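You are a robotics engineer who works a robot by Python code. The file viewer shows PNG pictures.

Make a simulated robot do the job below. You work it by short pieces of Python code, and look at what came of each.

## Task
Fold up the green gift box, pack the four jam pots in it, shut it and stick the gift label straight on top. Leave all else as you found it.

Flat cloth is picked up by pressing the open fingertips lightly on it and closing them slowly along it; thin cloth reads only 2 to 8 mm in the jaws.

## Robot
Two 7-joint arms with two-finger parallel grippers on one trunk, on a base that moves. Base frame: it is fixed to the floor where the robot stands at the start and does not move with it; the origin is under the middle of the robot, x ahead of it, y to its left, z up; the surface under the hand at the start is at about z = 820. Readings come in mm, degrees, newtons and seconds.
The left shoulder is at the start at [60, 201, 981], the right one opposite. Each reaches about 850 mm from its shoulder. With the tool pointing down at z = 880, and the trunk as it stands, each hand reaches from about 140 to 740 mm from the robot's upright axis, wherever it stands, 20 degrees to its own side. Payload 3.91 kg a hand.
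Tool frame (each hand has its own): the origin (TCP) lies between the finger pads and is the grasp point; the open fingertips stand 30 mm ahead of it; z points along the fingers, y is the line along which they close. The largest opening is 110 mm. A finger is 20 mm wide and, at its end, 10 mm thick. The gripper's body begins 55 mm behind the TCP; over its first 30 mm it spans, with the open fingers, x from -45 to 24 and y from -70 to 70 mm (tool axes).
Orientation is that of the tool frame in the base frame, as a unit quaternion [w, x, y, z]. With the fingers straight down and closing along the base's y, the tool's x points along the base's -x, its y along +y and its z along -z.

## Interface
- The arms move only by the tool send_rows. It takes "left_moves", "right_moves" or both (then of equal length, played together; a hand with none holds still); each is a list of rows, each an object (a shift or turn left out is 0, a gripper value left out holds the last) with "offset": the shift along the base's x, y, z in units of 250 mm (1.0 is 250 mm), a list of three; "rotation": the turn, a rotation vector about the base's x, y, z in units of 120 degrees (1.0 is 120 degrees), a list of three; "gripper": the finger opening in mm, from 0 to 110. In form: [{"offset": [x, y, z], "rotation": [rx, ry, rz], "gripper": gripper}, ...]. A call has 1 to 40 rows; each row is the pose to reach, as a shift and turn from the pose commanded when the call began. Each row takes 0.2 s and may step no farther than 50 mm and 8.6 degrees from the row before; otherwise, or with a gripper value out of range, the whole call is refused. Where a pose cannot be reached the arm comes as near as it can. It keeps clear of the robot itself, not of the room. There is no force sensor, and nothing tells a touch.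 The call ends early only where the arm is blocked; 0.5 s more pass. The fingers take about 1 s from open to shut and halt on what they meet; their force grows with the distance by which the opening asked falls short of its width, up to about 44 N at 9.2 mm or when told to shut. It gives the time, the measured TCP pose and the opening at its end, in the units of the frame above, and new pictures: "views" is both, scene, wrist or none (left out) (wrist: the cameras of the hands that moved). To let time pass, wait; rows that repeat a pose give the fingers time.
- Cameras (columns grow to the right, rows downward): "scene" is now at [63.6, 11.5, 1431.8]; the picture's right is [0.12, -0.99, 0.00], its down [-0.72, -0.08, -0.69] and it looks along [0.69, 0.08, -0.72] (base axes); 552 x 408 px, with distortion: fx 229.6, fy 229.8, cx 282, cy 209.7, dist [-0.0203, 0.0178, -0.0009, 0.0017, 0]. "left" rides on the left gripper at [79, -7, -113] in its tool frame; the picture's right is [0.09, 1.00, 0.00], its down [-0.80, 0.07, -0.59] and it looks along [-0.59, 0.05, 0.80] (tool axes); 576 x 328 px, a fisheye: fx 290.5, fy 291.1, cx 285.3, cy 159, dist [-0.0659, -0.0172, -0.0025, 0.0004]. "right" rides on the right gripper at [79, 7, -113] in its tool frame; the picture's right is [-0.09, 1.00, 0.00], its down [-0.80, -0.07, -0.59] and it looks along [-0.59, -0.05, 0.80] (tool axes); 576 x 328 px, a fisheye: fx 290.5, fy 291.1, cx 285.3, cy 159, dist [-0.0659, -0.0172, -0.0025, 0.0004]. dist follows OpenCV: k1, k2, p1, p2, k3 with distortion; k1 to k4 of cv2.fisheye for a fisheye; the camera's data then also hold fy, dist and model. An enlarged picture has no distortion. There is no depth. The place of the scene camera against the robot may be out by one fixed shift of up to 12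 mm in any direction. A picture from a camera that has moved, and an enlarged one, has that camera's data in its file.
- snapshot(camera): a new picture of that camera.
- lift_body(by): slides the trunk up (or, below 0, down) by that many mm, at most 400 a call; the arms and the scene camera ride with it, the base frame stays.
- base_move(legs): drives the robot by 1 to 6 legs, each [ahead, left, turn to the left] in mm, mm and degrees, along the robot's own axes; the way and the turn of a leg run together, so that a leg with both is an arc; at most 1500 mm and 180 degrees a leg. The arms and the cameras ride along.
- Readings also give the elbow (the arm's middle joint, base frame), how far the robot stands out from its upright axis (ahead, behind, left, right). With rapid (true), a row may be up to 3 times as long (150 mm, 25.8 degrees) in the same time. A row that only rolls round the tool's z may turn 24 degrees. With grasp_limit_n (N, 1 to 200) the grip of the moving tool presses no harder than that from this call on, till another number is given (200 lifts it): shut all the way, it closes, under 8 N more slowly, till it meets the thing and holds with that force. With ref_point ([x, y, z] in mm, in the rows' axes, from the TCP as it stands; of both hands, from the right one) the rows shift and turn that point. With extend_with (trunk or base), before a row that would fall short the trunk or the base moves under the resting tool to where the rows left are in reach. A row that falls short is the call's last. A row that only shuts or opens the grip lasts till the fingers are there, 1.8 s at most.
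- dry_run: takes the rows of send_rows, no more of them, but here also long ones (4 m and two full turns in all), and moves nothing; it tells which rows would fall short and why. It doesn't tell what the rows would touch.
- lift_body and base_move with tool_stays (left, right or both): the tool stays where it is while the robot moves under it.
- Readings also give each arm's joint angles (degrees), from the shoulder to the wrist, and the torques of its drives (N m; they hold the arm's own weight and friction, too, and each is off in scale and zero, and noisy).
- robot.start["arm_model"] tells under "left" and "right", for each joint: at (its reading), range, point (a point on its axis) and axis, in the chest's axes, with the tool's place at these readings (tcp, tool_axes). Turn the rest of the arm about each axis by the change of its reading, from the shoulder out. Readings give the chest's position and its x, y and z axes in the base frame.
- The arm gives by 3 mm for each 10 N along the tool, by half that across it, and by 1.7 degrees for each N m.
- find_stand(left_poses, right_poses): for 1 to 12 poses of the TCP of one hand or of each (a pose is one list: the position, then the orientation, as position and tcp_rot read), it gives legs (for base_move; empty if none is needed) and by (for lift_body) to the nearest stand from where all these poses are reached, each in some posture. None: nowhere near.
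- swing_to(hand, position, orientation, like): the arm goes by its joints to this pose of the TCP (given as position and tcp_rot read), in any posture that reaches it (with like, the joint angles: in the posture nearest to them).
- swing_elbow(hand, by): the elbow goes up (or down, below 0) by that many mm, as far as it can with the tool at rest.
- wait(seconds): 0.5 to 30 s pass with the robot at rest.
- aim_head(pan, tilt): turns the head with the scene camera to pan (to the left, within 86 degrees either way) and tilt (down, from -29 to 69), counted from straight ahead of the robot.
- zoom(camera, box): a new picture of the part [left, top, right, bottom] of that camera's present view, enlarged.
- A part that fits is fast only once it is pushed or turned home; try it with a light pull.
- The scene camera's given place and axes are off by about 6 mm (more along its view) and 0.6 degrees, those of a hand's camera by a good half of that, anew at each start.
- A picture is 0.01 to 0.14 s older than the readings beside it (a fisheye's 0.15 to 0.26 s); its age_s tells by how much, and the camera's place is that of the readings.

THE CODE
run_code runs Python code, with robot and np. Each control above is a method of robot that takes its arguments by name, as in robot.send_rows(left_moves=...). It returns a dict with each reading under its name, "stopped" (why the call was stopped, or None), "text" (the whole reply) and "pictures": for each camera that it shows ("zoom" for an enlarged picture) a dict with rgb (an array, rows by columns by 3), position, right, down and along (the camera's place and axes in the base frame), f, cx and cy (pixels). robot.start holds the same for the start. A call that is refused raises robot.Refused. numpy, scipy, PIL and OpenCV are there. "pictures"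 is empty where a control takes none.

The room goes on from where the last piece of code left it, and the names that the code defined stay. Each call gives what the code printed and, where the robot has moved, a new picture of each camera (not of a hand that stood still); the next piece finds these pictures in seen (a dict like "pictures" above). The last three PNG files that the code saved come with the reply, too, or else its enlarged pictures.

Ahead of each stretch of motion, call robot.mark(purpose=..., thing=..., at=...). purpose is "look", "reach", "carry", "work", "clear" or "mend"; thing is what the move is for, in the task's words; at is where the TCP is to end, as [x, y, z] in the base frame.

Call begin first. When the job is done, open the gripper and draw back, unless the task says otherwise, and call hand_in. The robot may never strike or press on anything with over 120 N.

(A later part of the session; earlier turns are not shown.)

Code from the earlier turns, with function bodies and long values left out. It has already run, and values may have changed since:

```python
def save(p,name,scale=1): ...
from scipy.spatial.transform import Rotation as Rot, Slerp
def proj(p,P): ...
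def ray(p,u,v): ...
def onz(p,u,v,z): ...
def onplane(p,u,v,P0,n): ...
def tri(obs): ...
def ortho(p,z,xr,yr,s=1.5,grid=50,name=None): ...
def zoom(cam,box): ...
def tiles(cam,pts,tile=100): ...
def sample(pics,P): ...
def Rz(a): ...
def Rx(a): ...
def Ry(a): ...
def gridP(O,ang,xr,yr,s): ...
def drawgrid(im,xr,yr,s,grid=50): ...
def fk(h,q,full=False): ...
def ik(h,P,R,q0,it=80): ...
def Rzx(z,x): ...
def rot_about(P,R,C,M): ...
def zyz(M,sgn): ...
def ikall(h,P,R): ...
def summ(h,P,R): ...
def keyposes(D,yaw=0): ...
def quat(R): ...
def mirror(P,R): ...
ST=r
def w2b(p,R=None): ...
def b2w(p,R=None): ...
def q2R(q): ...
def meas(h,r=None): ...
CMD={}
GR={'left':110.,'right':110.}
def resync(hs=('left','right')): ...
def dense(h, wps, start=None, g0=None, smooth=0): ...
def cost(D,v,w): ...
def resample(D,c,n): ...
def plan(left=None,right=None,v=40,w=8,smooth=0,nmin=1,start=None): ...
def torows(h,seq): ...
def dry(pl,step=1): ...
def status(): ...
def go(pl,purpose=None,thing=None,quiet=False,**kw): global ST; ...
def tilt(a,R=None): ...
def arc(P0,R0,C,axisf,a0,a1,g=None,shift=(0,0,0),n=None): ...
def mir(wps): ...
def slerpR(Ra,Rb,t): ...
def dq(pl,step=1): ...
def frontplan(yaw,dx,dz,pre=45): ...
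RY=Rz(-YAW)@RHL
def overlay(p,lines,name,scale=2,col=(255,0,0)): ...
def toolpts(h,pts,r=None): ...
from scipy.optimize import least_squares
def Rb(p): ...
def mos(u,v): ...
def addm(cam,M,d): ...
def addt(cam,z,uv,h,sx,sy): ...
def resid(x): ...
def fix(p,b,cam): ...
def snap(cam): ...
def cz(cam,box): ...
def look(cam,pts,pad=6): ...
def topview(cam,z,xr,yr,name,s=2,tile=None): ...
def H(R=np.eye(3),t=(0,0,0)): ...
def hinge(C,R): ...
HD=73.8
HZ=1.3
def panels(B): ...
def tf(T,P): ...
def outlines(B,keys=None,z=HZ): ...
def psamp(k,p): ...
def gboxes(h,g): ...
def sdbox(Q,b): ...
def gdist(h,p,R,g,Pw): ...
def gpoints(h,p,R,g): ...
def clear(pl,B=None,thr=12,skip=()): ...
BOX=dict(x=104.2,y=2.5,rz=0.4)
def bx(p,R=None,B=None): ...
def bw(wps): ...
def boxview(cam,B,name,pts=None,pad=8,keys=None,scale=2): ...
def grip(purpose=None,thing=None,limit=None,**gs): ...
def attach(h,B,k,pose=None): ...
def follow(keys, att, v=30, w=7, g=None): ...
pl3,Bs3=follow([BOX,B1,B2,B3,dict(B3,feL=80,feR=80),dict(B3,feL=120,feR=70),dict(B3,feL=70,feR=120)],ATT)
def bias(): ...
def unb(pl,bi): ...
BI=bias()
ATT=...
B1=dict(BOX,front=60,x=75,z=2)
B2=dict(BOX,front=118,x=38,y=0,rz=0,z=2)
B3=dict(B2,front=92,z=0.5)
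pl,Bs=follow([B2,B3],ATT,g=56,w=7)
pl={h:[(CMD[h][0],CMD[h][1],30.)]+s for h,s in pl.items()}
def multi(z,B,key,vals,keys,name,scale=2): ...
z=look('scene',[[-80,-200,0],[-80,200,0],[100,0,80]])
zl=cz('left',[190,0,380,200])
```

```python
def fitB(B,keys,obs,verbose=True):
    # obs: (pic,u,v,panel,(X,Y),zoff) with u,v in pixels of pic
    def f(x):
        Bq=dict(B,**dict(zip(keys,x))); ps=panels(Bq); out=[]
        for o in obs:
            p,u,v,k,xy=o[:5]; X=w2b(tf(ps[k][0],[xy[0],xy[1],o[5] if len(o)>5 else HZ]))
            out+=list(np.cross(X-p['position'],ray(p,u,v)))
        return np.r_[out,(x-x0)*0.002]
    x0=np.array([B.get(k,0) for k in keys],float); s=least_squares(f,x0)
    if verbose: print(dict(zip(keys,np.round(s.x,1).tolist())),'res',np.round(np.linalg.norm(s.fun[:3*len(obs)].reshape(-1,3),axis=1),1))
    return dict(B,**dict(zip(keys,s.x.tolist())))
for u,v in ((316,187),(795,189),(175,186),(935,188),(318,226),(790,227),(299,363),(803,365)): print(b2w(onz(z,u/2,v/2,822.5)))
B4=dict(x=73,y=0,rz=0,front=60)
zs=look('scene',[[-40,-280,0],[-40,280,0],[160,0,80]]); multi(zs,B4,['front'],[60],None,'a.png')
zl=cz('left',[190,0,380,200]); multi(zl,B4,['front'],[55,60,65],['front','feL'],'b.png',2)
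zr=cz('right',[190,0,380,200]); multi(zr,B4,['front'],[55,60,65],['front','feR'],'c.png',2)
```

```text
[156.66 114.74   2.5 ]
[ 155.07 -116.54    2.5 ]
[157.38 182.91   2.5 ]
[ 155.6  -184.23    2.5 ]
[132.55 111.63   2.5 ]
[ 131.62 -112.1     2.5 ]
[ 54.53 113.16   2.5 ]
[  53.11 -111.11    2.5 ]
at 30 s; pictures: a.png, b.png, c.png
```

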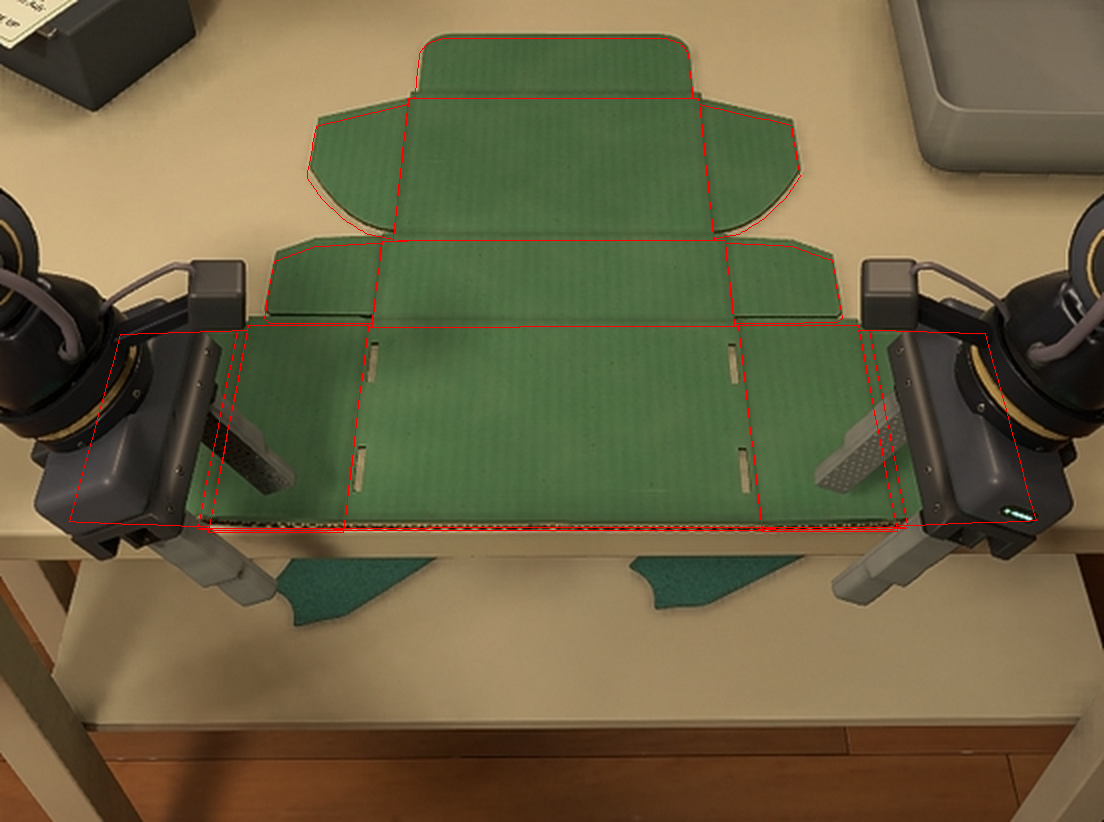

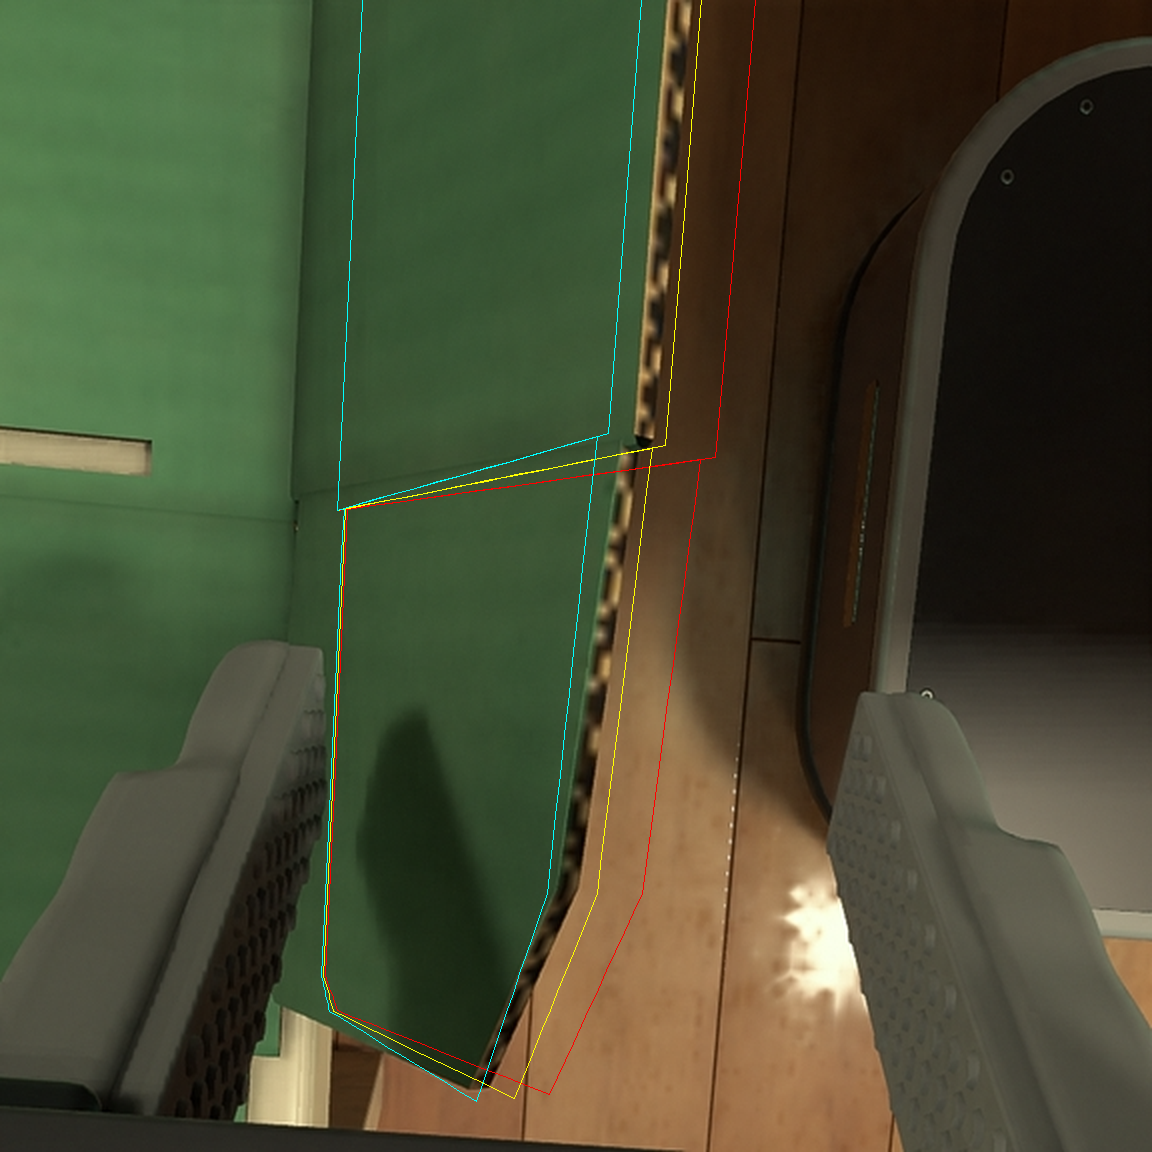

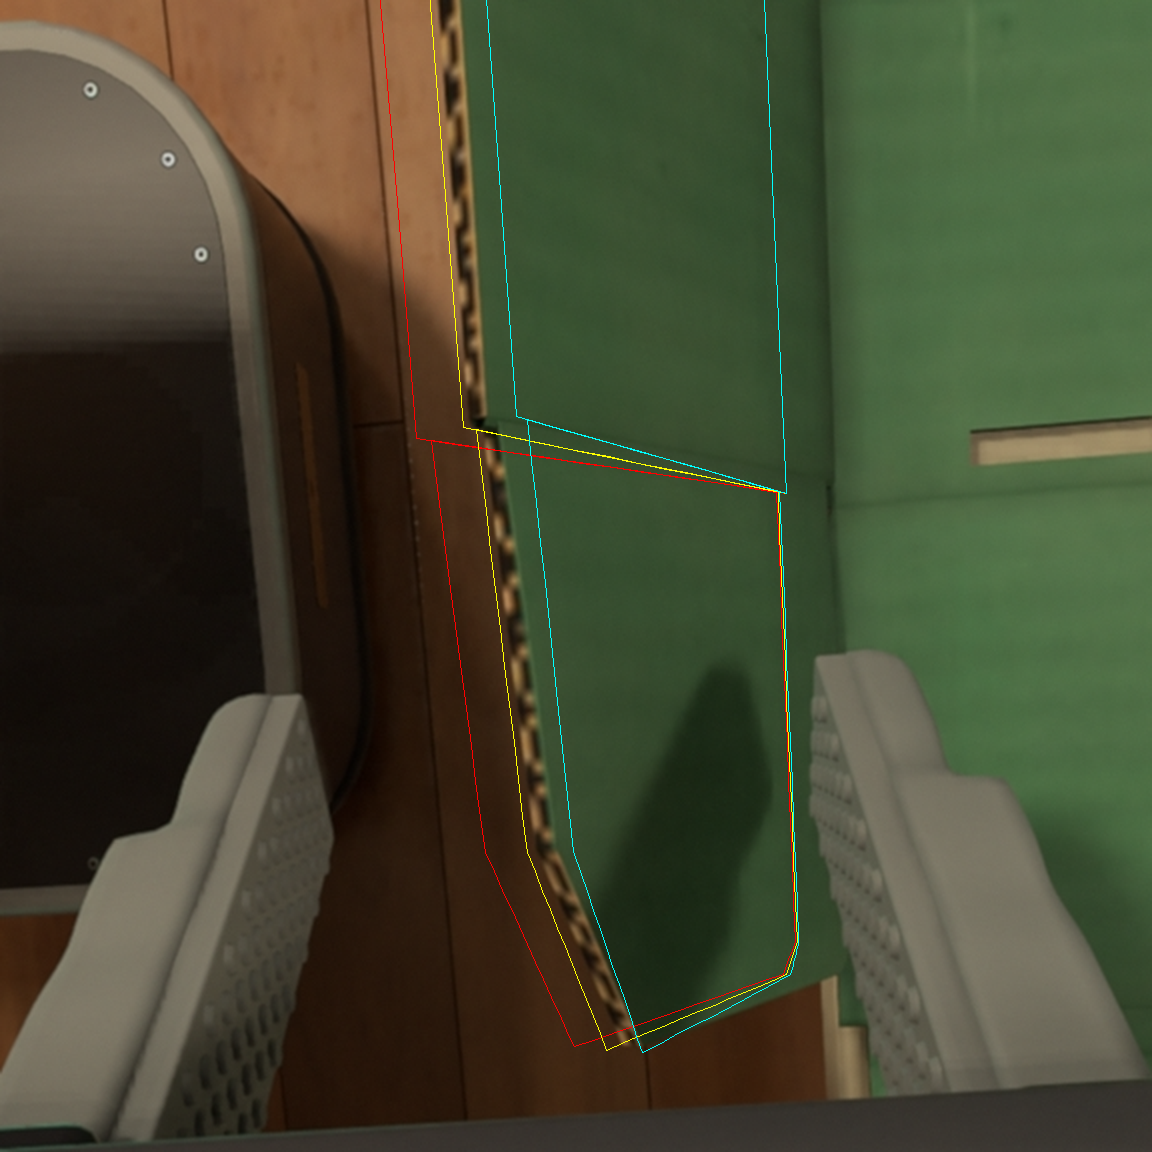

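```python
BOX=dict(x=79.2,y=0,rz=-0.35,front=57)
def onpanel(B,k,p,R):
    M=panels(B)[k][0]@H(R,p); return M[:3,3],M[:3,:3]
eB=np.array([-148,163,HZ]); BI=bias()
gl=onpanel(BOX,'feL',eB,RY); gr=onpanel(BOX,'feR',*mirror(eB,RY))
pl0=plan(left=[gl+(34,)],right=[gr+(34,)],v=20,w=7); clear(pl0,BOX); print(dq(pl0))
ATT={'left':('feL',attach('left',BOX,'feL',gl)),'right':('feR',attach('right',BOX,'feR',gr))}
def cat(*pls):
    out={}
    hs=set().union(*pls)
    last={h:CMD[h]+(GR[h],) for h in hs}
    for pl in pls:
        n=len(next(iter(pl.values())))
        for h in hs:
            out.setdefault(h,[]).extend(pl.get(h) or [last[h]]*n); last[h]=out[h][-1]
    return out
def crease_at(X,Z,ry,side=-1,**kw):
    # box state with the front (side=-1) or rear (+1) crease at X,Z
    c=Ry(ry)@np.array([side*HD,0,HZ]); return dict(x=X-c[0],z=Z-c[2],ry=ry,y=0,rz=0,**kw)
for name,ks in (('flat',[BOX,dict(BOX,front=100,x=50,z=2,rz=0),dict(BOX,front=143,x=25,z=2,rz=0)]),
                ('edge',[BOX,dict(BOX,front=100,x=35,z=1,rz=0),crease_at(-55,-11,-13,front=130),crease_at(-55,-21,-23,front=147)])):
    pl,Bs=follow(ks,ATT,g=0); print(name); clear(pl,lambda i:Bs[i],skip=('feL','feR')); print(dq(cat(pl0,pl)))
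```

```text
clear(5 rows): all > 12
OK
flat
clear(13 rows): all > 12
OK
edge
clear(10 rows): left-body-siL 5.6@9; right-body-siR 5.5@9
OK
at 30 s; pictures: scene
```

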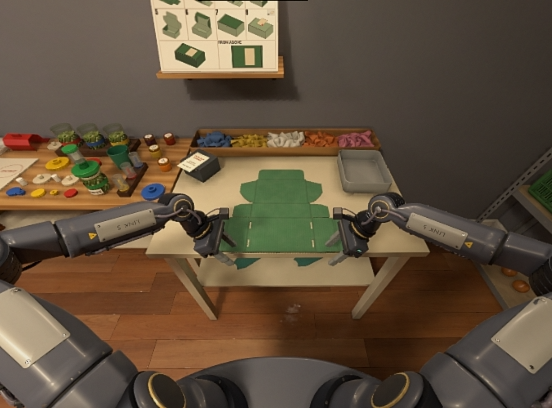

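```python
go(unb(pl0,BI),'reach','front ears of the green gift box',quiet=True)
grip(left=0,right=0)
BI=bias()
ATT={'left':('feL',attach('left',BOX,'feL',(meas('left')[0],CMD['left'][1]))),'right':('feR',attach('right',BOX,'feR',(meas('right')[0],CMD['right'][1])))}
B2=dict(BOX,front=146,x=25,z=2.5,rz=0)
pl,Bs=follow([BOX,dict(BOX,front=100,x=50,z=2,rz=0),B2],ATT); clear(pl,lambda i:Bs[i],skip=('feL','feR')); pl=unb(pl,BI); d=dq(pl); print(d)
if d=='OK':
    go(pl,'work','front wall of the green gift box')
    boxview('scene',B2,'a.png',pts=[[-100,-280,0],[-100,280,0],[400,0,0]]);
```

```text
t 35.7 chest [-65.6, -191.5, 1040.8]
left W [-32.5 164.6  62.5] err [-0.3 -2.   1.1] roterr [ 0.1  0.3 -0.1] open 2.2 q [37, 32, 31, 126, 104, 2, -42] tq [-3.72, -11.31, 3.04, -2.41, -0.05, 0.48, 0.09]
right W [ -36.  -160.4   63.7] err [-2.2 -0.7  0.7] roterr [-0.2 -0.1  0.1] open 2.3 q [58, 46, 60, 127, 81, -19, -27] tq [-3.16, -11.92, 4.55, -1.72, -0.18, 0.47, -0.09]
clear(13 rows): left-table 11.0@12; left-body-siL 6.2@12; right-body-siR 7.6@12
OK
t 39.3 chest [-66.4, -193.5, 1040.8]
left W [  8.9 163.7  49. ] err [-3.  -2.3  6.4] roterr [-0.1 -0.4  0.1] open 5.1 q [26, 79, 50, 51, 154, -112, -52] tq [-6.44, -11.89, 1.13, -0.83, -1.07, 0.61, 0.09]
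right W [  13.1 -160.2   49.5] err [-2.   0.2  4.9] roterr [ 0.2 -0.7 -0. ] open 4.7 q [26, 80, 54, 50, 151, -113, -51] tq [-5.83, -12.42, 1.86, -1.03, -0.78, 0.93, -0.04]
at 39 s; pictures: scene, right, left, a.png
```

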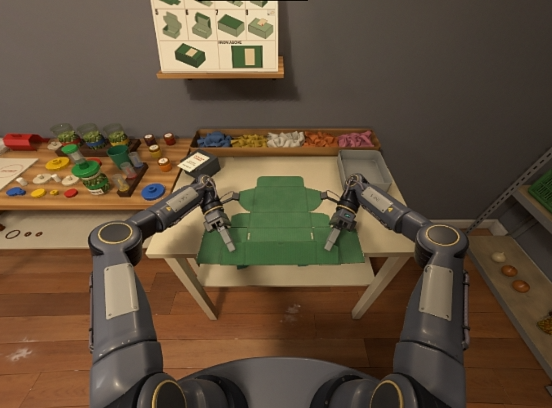

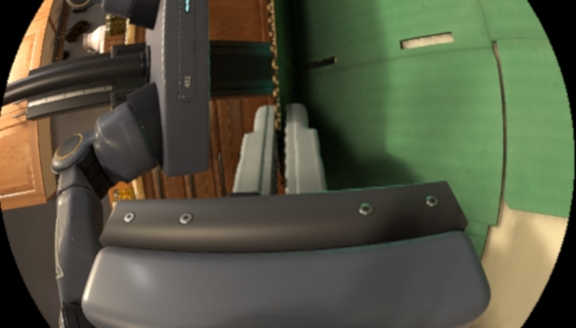

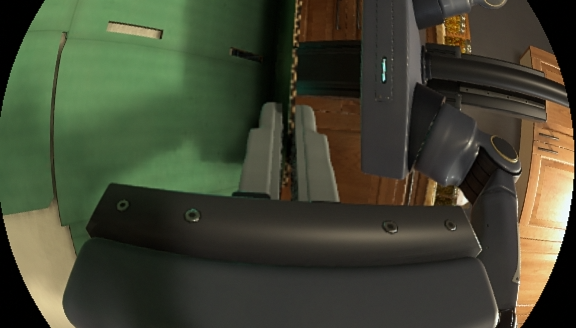

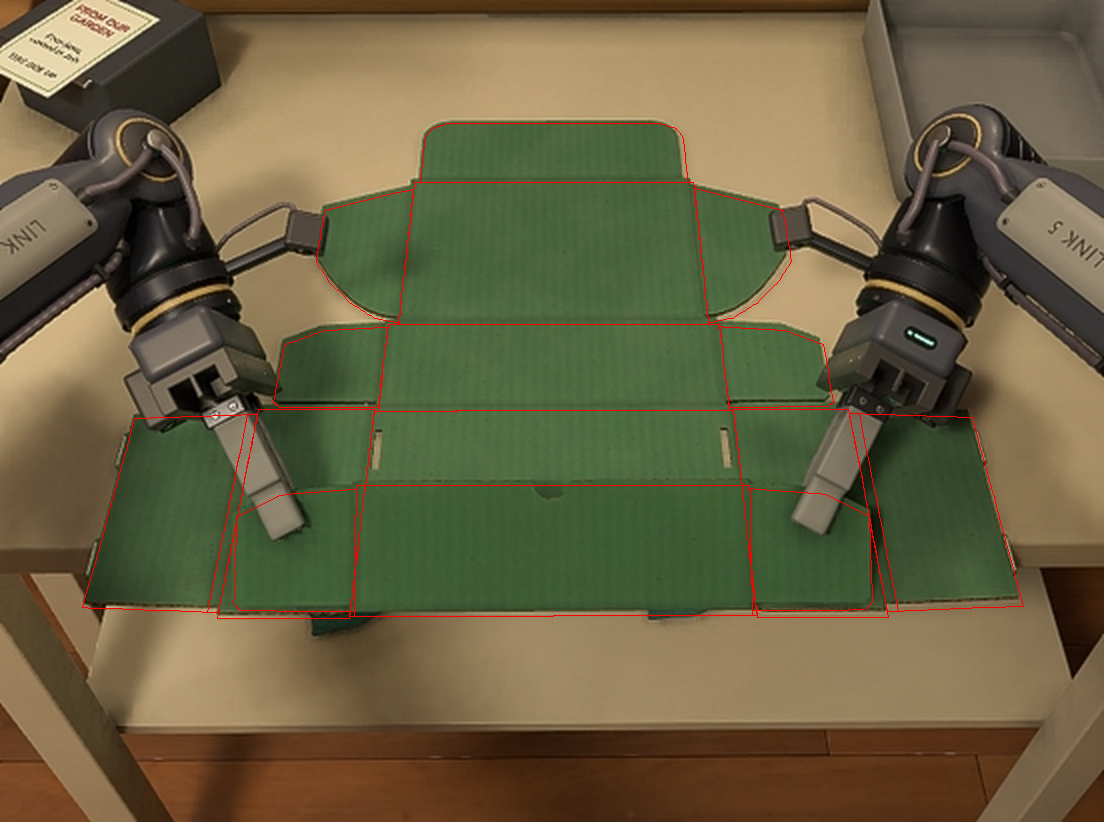

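```python
zl=cz('left',[130,0,380,200]); multi(zl,B2,['front'],[146],['front','feL','soL','base'],'a.png',2)
zs=look('scene',[[-60,280,0],[-60,100,0],[120,100,100],[120,280,100]]); save(zs,'b.png',2)
```

```text
at 39 s; pictures: a.png, b.png
```

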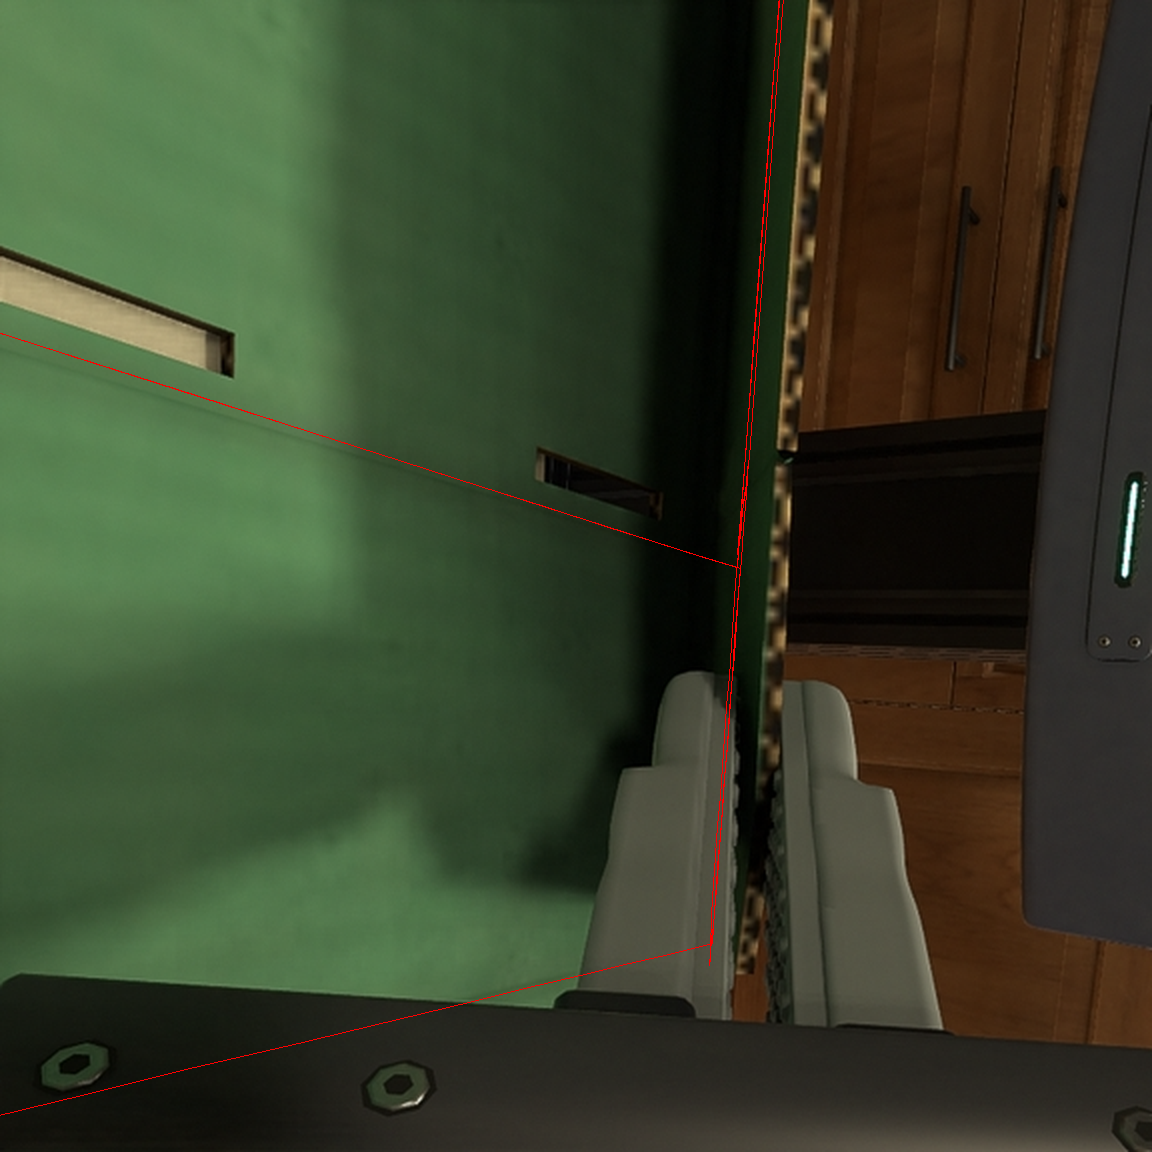

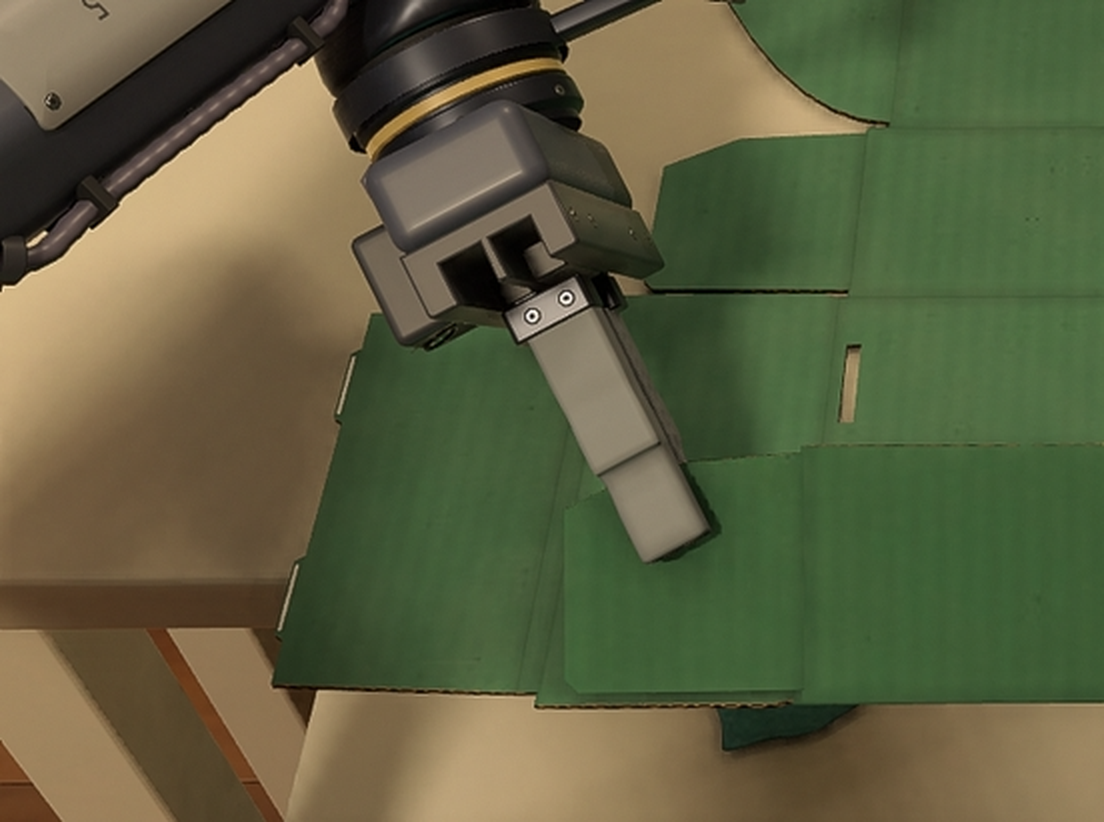

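```python
B3=dict(B2,front=85,x=36,z=1.5)
pl,Bs=follow([B2,B3],ATT); pl=unb(pl,BI)
go(pl,'work','front wall of the green gift box')
boxview('scene',B3,'a.png',pts=[[-100,-280,0],[-100,280,0],[200,0,0]]);
zl=cz('left',[190,0,380,200]); multi(zl,B3,['front'],[85],['front','feL','base'],'b.png',1)
zr=cz('right',[190,0,380,200]); multi(zr,B3,['front'],[85],['front','feR','base'],'c.png',1)
```

```text
t 41.6 chest [-64.4, -192.8, 1042.3]
left W [-45.2 162.1  74.8] err [-2.  -3.8  0.8] roterr [ 0.2  0.3 -0.1] open 2.5 q [52, 49, 64, 112, 131, -48, -57] tq [-5.41, -12.12, 4.58, -2.12, 0.63, 0.24, -0.02]
right W [ -43.9 -160.4   76.4] err [-1.9  0.1  0.2] roterr [-0.  -0.  -0.1] open 2.4 q [54, 52, 68, 111, 126, -52, -54] tq [-4.54, -12.42, 5.84, -2.16, 0.47, 0.39, -0.1]
at 42 s; pictures: scene, right, left, a.png, b.png, c.png
```

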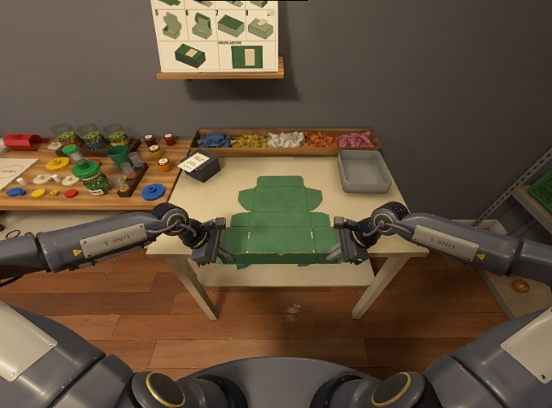

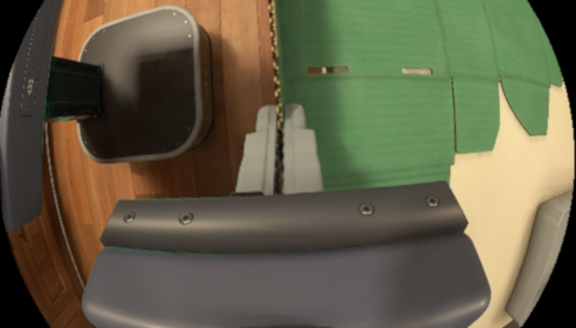

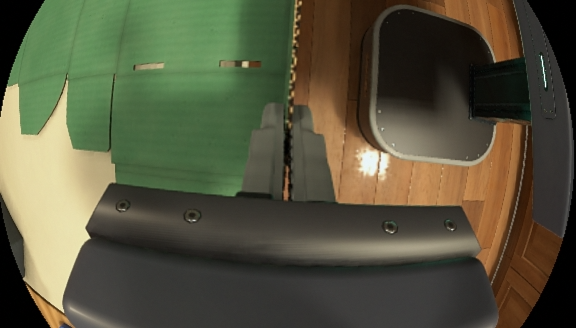

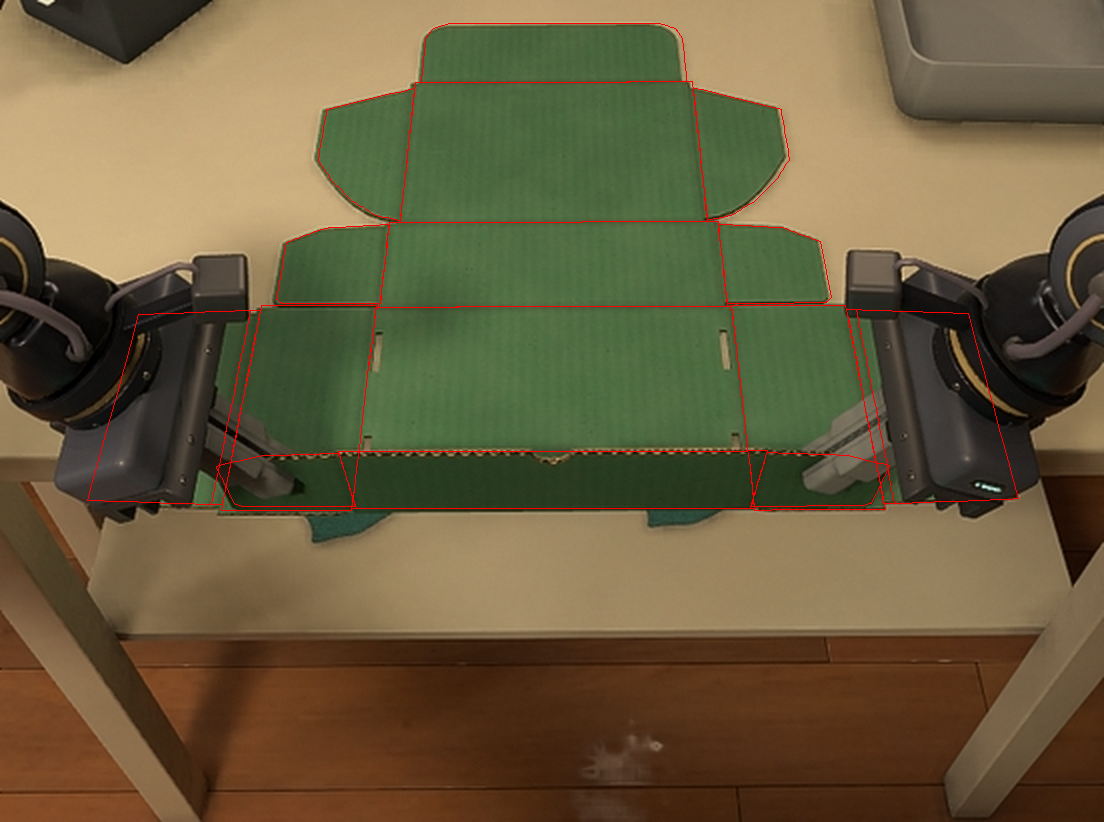

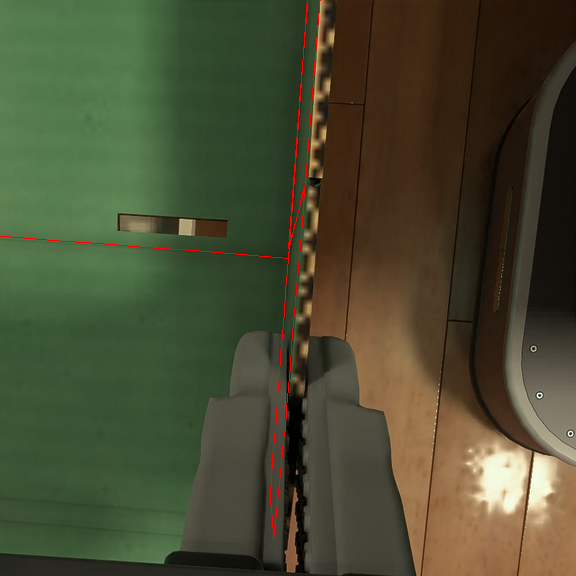

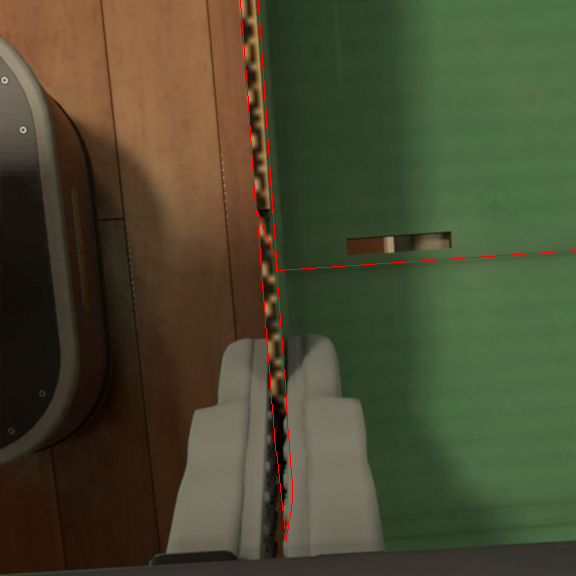

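```python
K=[B3,dict(B3,feL=75,feR=50),dict(B3,feL=133,feR=50)]
plA,BsA=follow(K,ATT,w=8); clear(plA,lambda i:BsA[i],skip=('feL','feR'),thr=20)
K2=[K[-1],dict(B3,feL=90,feR=80),dict(B3,feL=58,feR=133)]
plB,BsB=follow(K2,ATT,w=8); clear(plB,lambda i:BsB[i],skip=('feL','feR'),thr=20)
print(dq(unb(plA,BI))); print(dq(unb(cat(plA,plB),BI)))
```

```text
clear(17 rows): left-f--front 10.6@16; left-f+-front 17.4@16
clear(13 rows): left-f+-front 19.6@0; left-f--front 13.8@0; right-f+-front 9.2@12; right-f--front 15.8@12
OK
OK
at 42 s; pictures: scene
```

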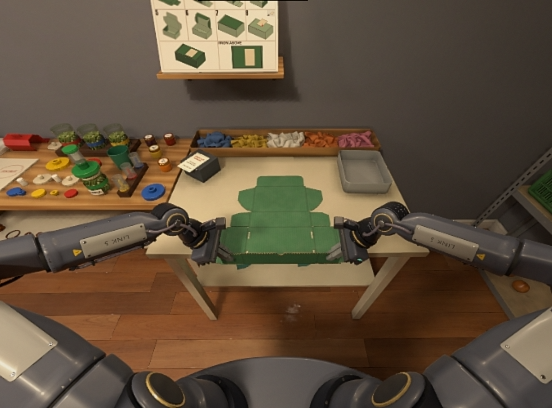

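```python
go(unb(plA,BI),'work','front ears of the green gift box',hand='left')
ST=robot.wait(seconds=4)
boxview('scene',BsA[-1],'a.png',pts=[[-100,-280,0],[-100,280,0],[200,0,100]]);
```

```text
t 45.6 chest [-63.1, -192.1, 1041.4]
left W [-11.2  79.2  77.6] err [-2.6 -3.7  0.6] roterr [ 0.  -0.  -0.3] open 2.5 q [8, 70, 57, 79, 112, -105, -161] tq [-8.3, -16.37, 4.95, -1.53, 0.41, -0.18, 0.09]
right W [  -8.3 -144.7   79.4] err [-1.6 -0.8  0.1] roterr [0.  0.1 0. ] open 2.4 q [37, 65, 68, 87, 127, -85, -99] tq [-6.16, -15.44, 6.54, -1.29, 0.72, 0.52, 0.0]
at 50 s; pictures: scene, right, left, a.png
```

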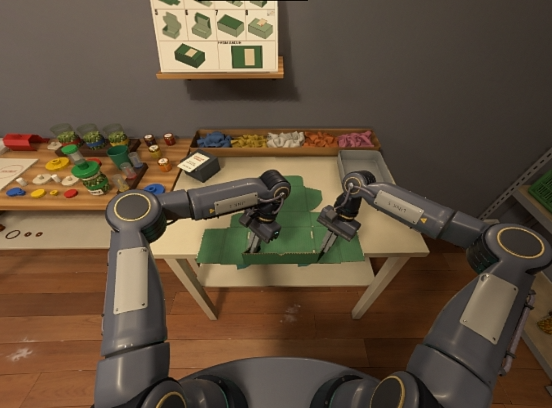

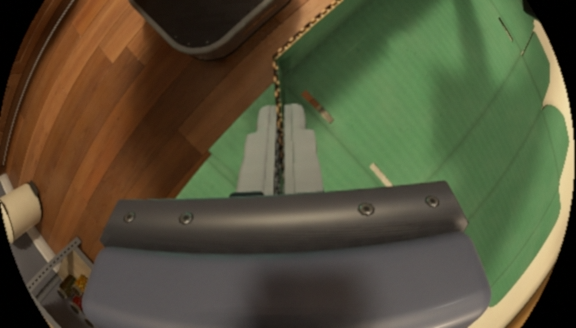

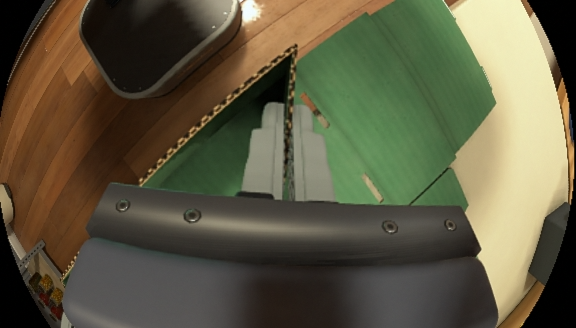

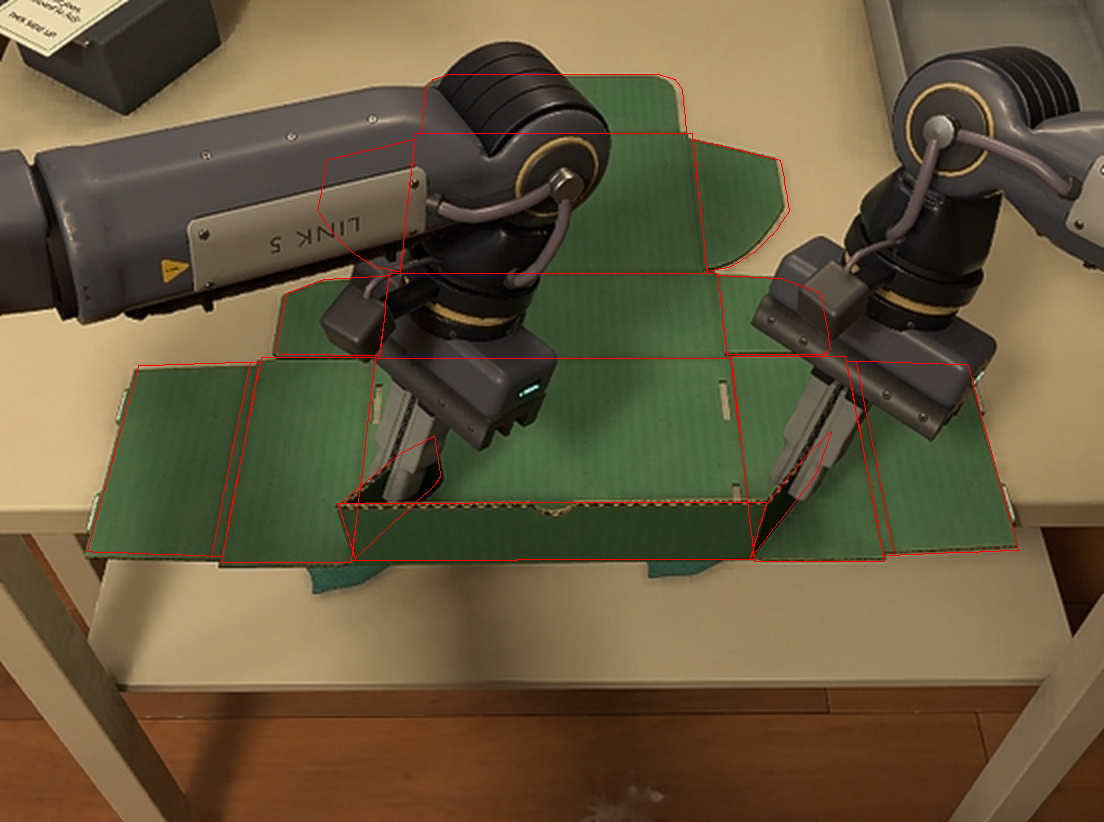

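```python
B5=dict(B3,feL=68,feR=68,front=73,x=29,z=1)
K2=[K[-1],dict(B3,feL=90,feR=80),dict(B3,feL=66,feR=133)]
plB,BsB=follow(K2,ATT,w=8); clear(plB,lambda i:BsB[i],skip=('feL','feR'),thr=20)
plC,BsC=follow([K2[-1],B5],ATT,w=8)
pl=unb(cat(plB,{h:[s[-1]] for h,s in plB.items()},plC),BI); print(dq(pl))
go(pl,'work','front ears of the green gift box',quiet=True)
grip('clear','front ears of the green gift box',left=36,right=36)
boxview('scene',dict(B5,z=0),'a.png',pts=[[-100,-280,0],[-100,280,0],[200,0,100]]);
zl=cz('left',[160,0,410,200]); multi(zl,dict(B5,z=0),['feL'],[58,68,78],['front','feL','base'],'b.png',2)
zr=cz('right',[160,0,410,200]); multi(zr,dict(B5,z=0),['feR'],[58,68,78],['front','feR','base'],'c.png',2)
```

```text
clear(13 rows): left-f+-front 19.6@0; left-f--front 13.8@0; right-f+-front 9.2@12; right-f--front 15.8@12
OK
t 55.5 chest [-64.0, -192.4, 1038.7]
left W [-24.1 132.   84.7] err [-2.1 -2.6  0.8] roterr [ 0.3 -0.  -0. ] open 35.4 q [32, 56, 62, 96, 125, -77, -111] tq [-5.88, -14.22, 4.75, -2.27, 0.35, -0.03, 0.0]
right W [ -26.1 -131.2   86.6] err [-2.8  0.2  1.4] roterr [-0.  -0.1  0.2] open 35.6 q [32, 55, 62, 97, 126, -76, -112] tq [-5.03, -14.81, 5.81, -2.55, 0.28, -0.02, -0.05]
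at 56 s; pictures: scene, right, left, a.png, b.png, c.png
```

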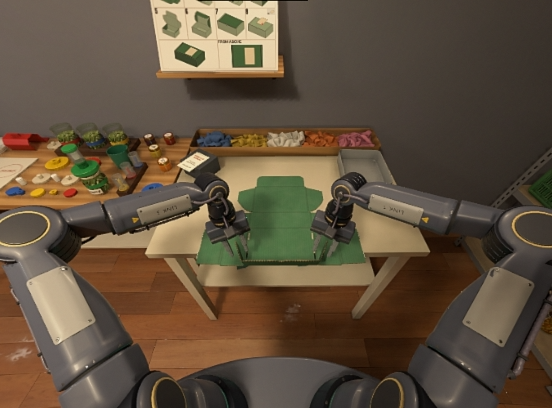

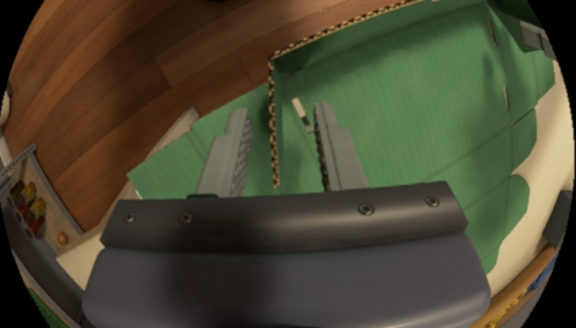

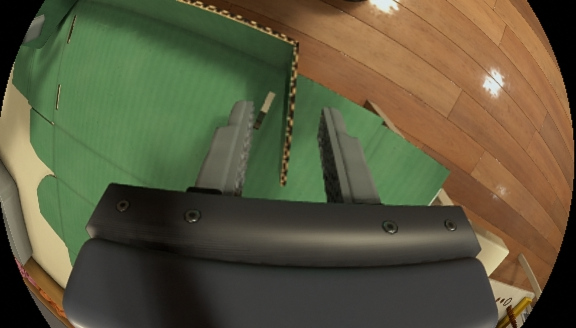

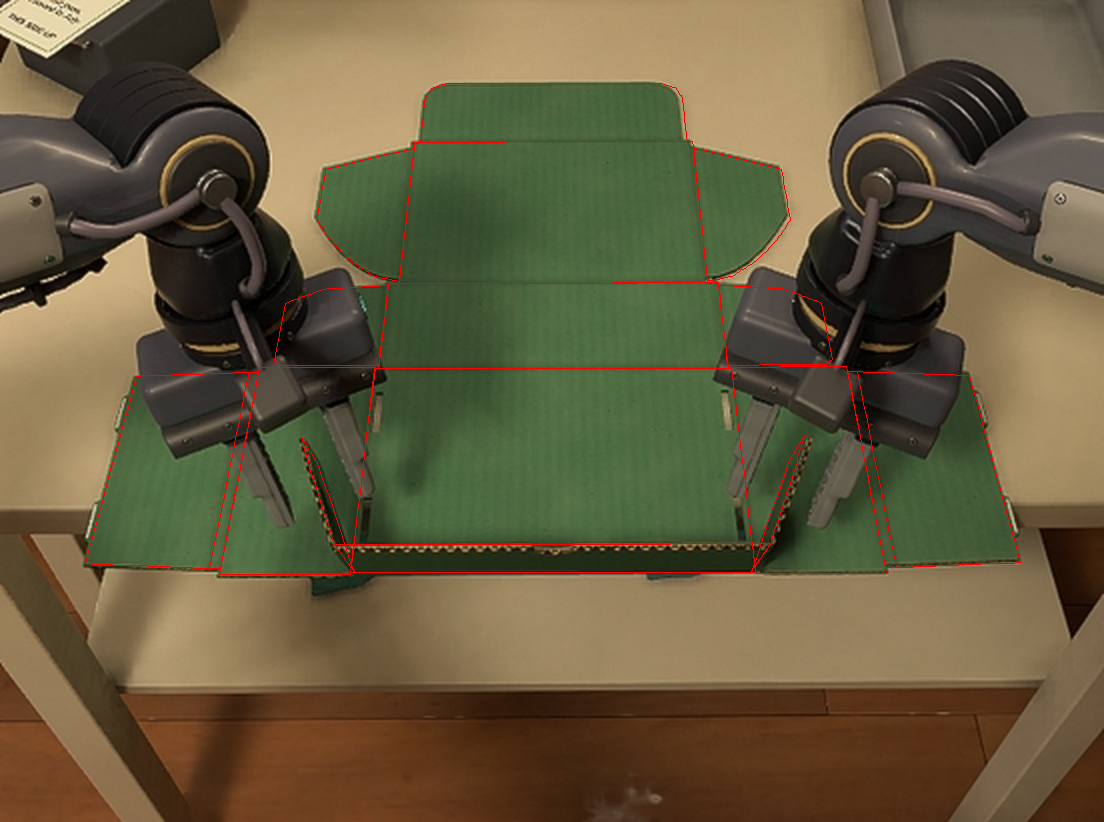

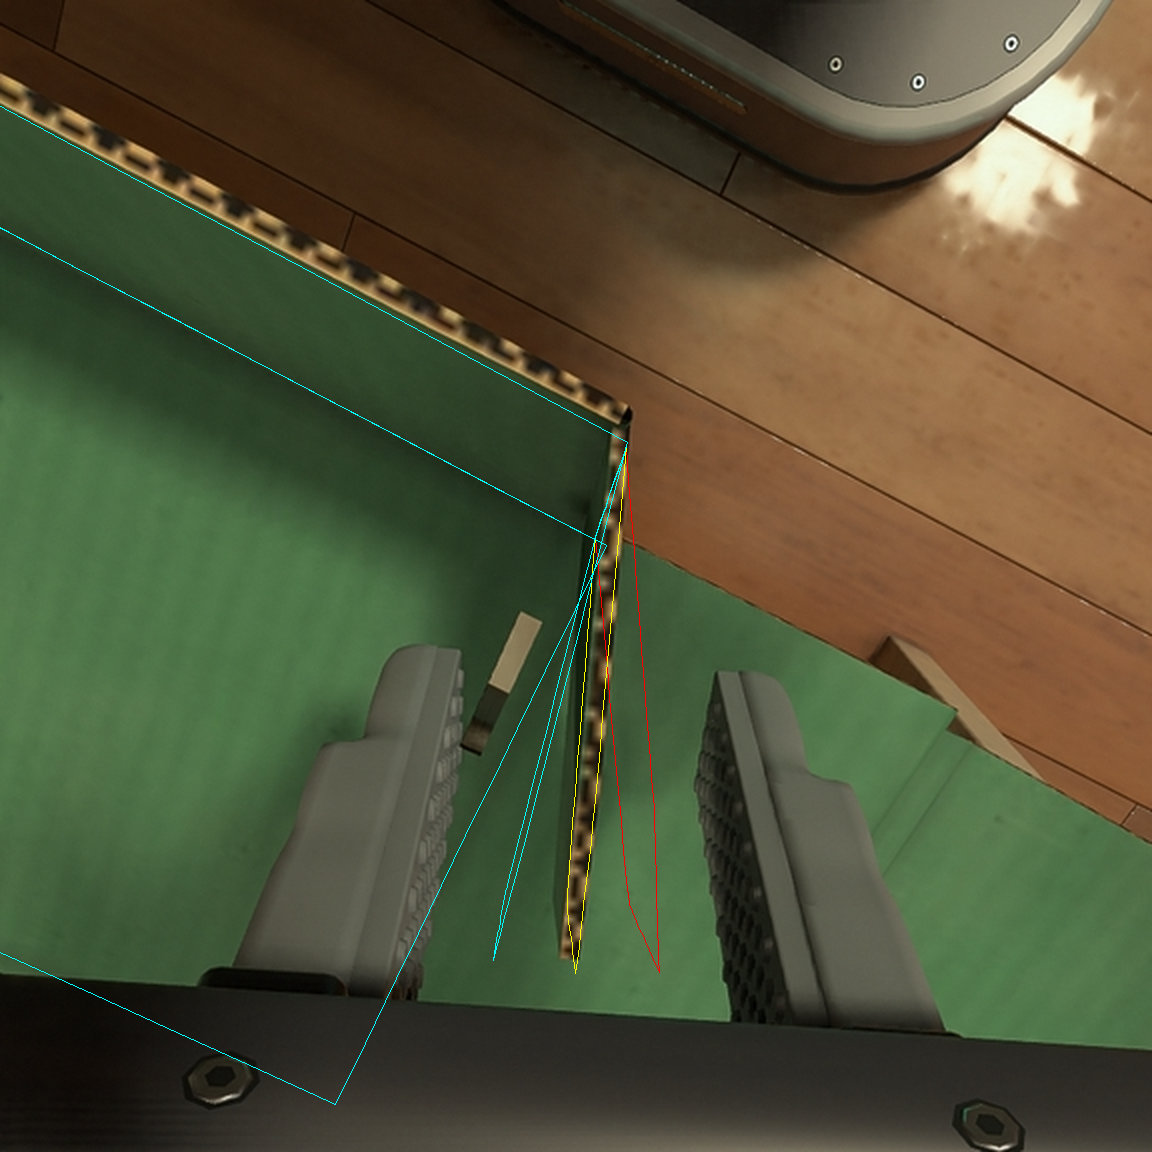

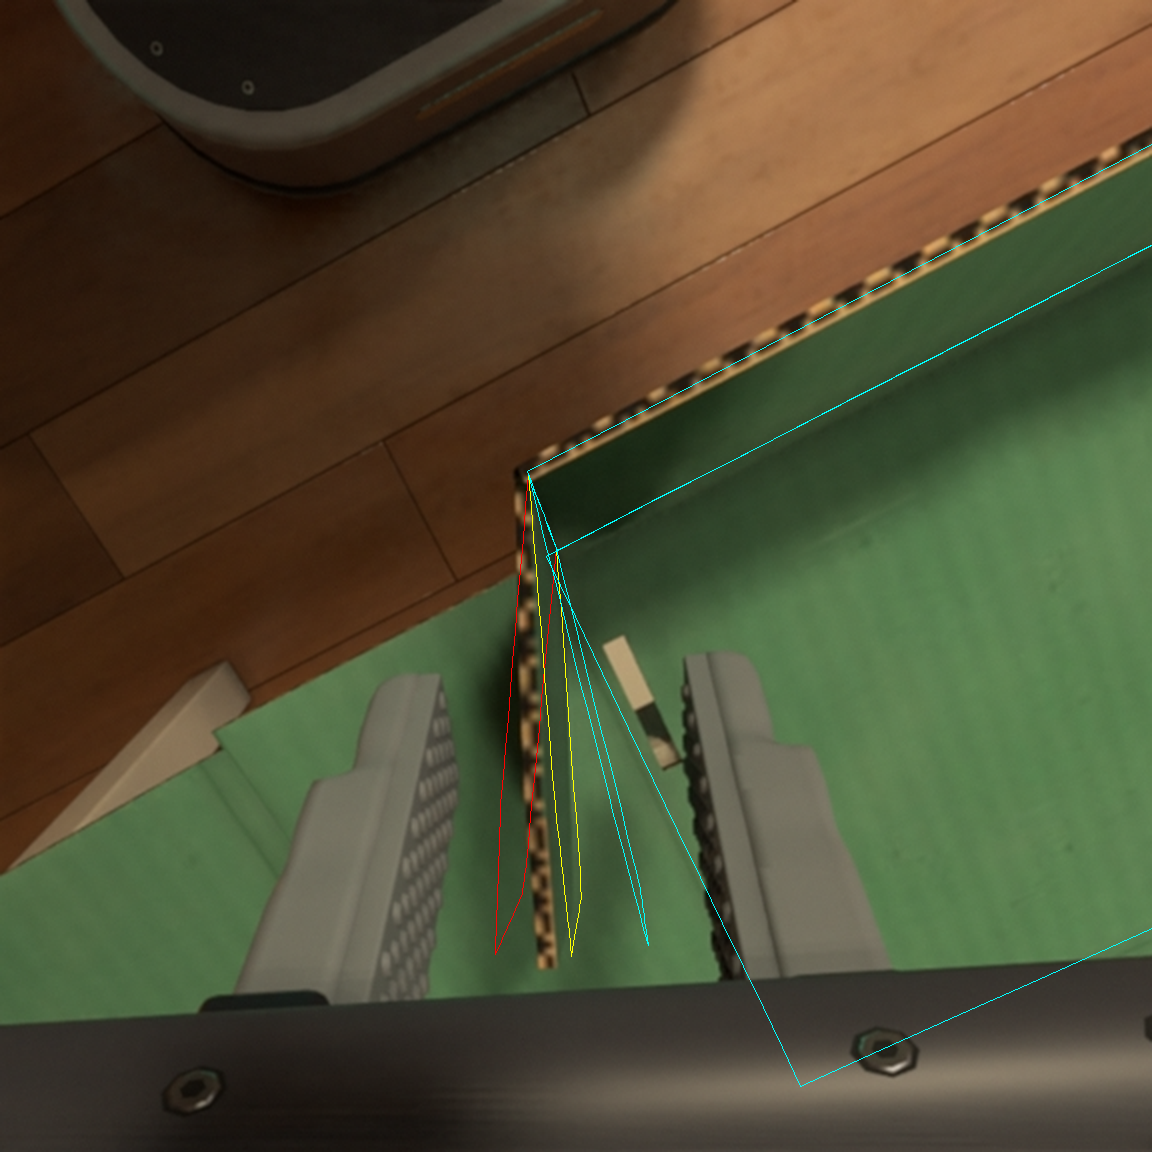

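```python
BOX=dict(x=29,y=0,rz=0,front=72,feL=68,feR=66)
sB=np.array([-70,176,HZ]); BI=bias(); print(BI)
def toside(h):
    p,R=CMD[h]
    if h=='right': p,R=mirror(p,R)
    w=[(p-42*R[:,2]+[0,4,0],R,36),([-35,195,130],slerpR(R,RY,.3),36),([-85,208,65],slerpR(R,RY,.75),36),(bx(sB-48*RY[:,2]),RY,36)]
    return mir(w) if h=='right' else w
pl=plan(left=toside('left'),right=toside('right'),smooth=8,w=8.2)
pl=plan(left=bw([(sB,RY,30)]),right=bw(mir([(sB,RY,30)])),v=20,start=pl); clear(pl,BOX); print(dq(pl))
gl=bx(sB,RY); gr=bx(*mirror(sB,RY))
ATT={'left':('soL',attach('left',BOX,'soL',gl)),'right':('soR',attach('right',BOX,'soR',gr))}
F=dict(front=72,feL=68,feR=66)
KR=[BOX,crease_at(70,3,25,1,back=25,**F),crease_at(10,3,55,1,back=55,**F),crease_at(-50,3,85,1,back=85,**F),crease_at(-54,-12,95,1,back=108,**F),crease_at(-50,-29,103,1,back=134,**F)]
plR,BsR=follow(KR,ATT,g=0); clear(plR,lambda i:BsR[i],skip=('soL','soR')); print(dq(cat(pl,plR)))
```

```text
{'left': array([-2.14, -2.64,  0.82]), 'right': array([-2.78,  0.21,  1.36])}
clear(16 rows): right-f--soR 8.1@11; right-f--ssR 11.6@11; left-f+-soL 8.1@11; left-f+-ssL 11.6@11; right-table 6.8@15; left-table 6.8@15
OK
clear(15 rows): left-f+-ssL 2.4@0; left-f--ssL 2.4@0; left-f+-siL 8.1@14; left-f--siL 8.1@14; right-f+-ssR 2.4@0; right-f--ssR 2.4@0; right-f+-siR 8.1@14; right-f--siR 8.1@14
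OK
at 56 s; pictures: scene
```

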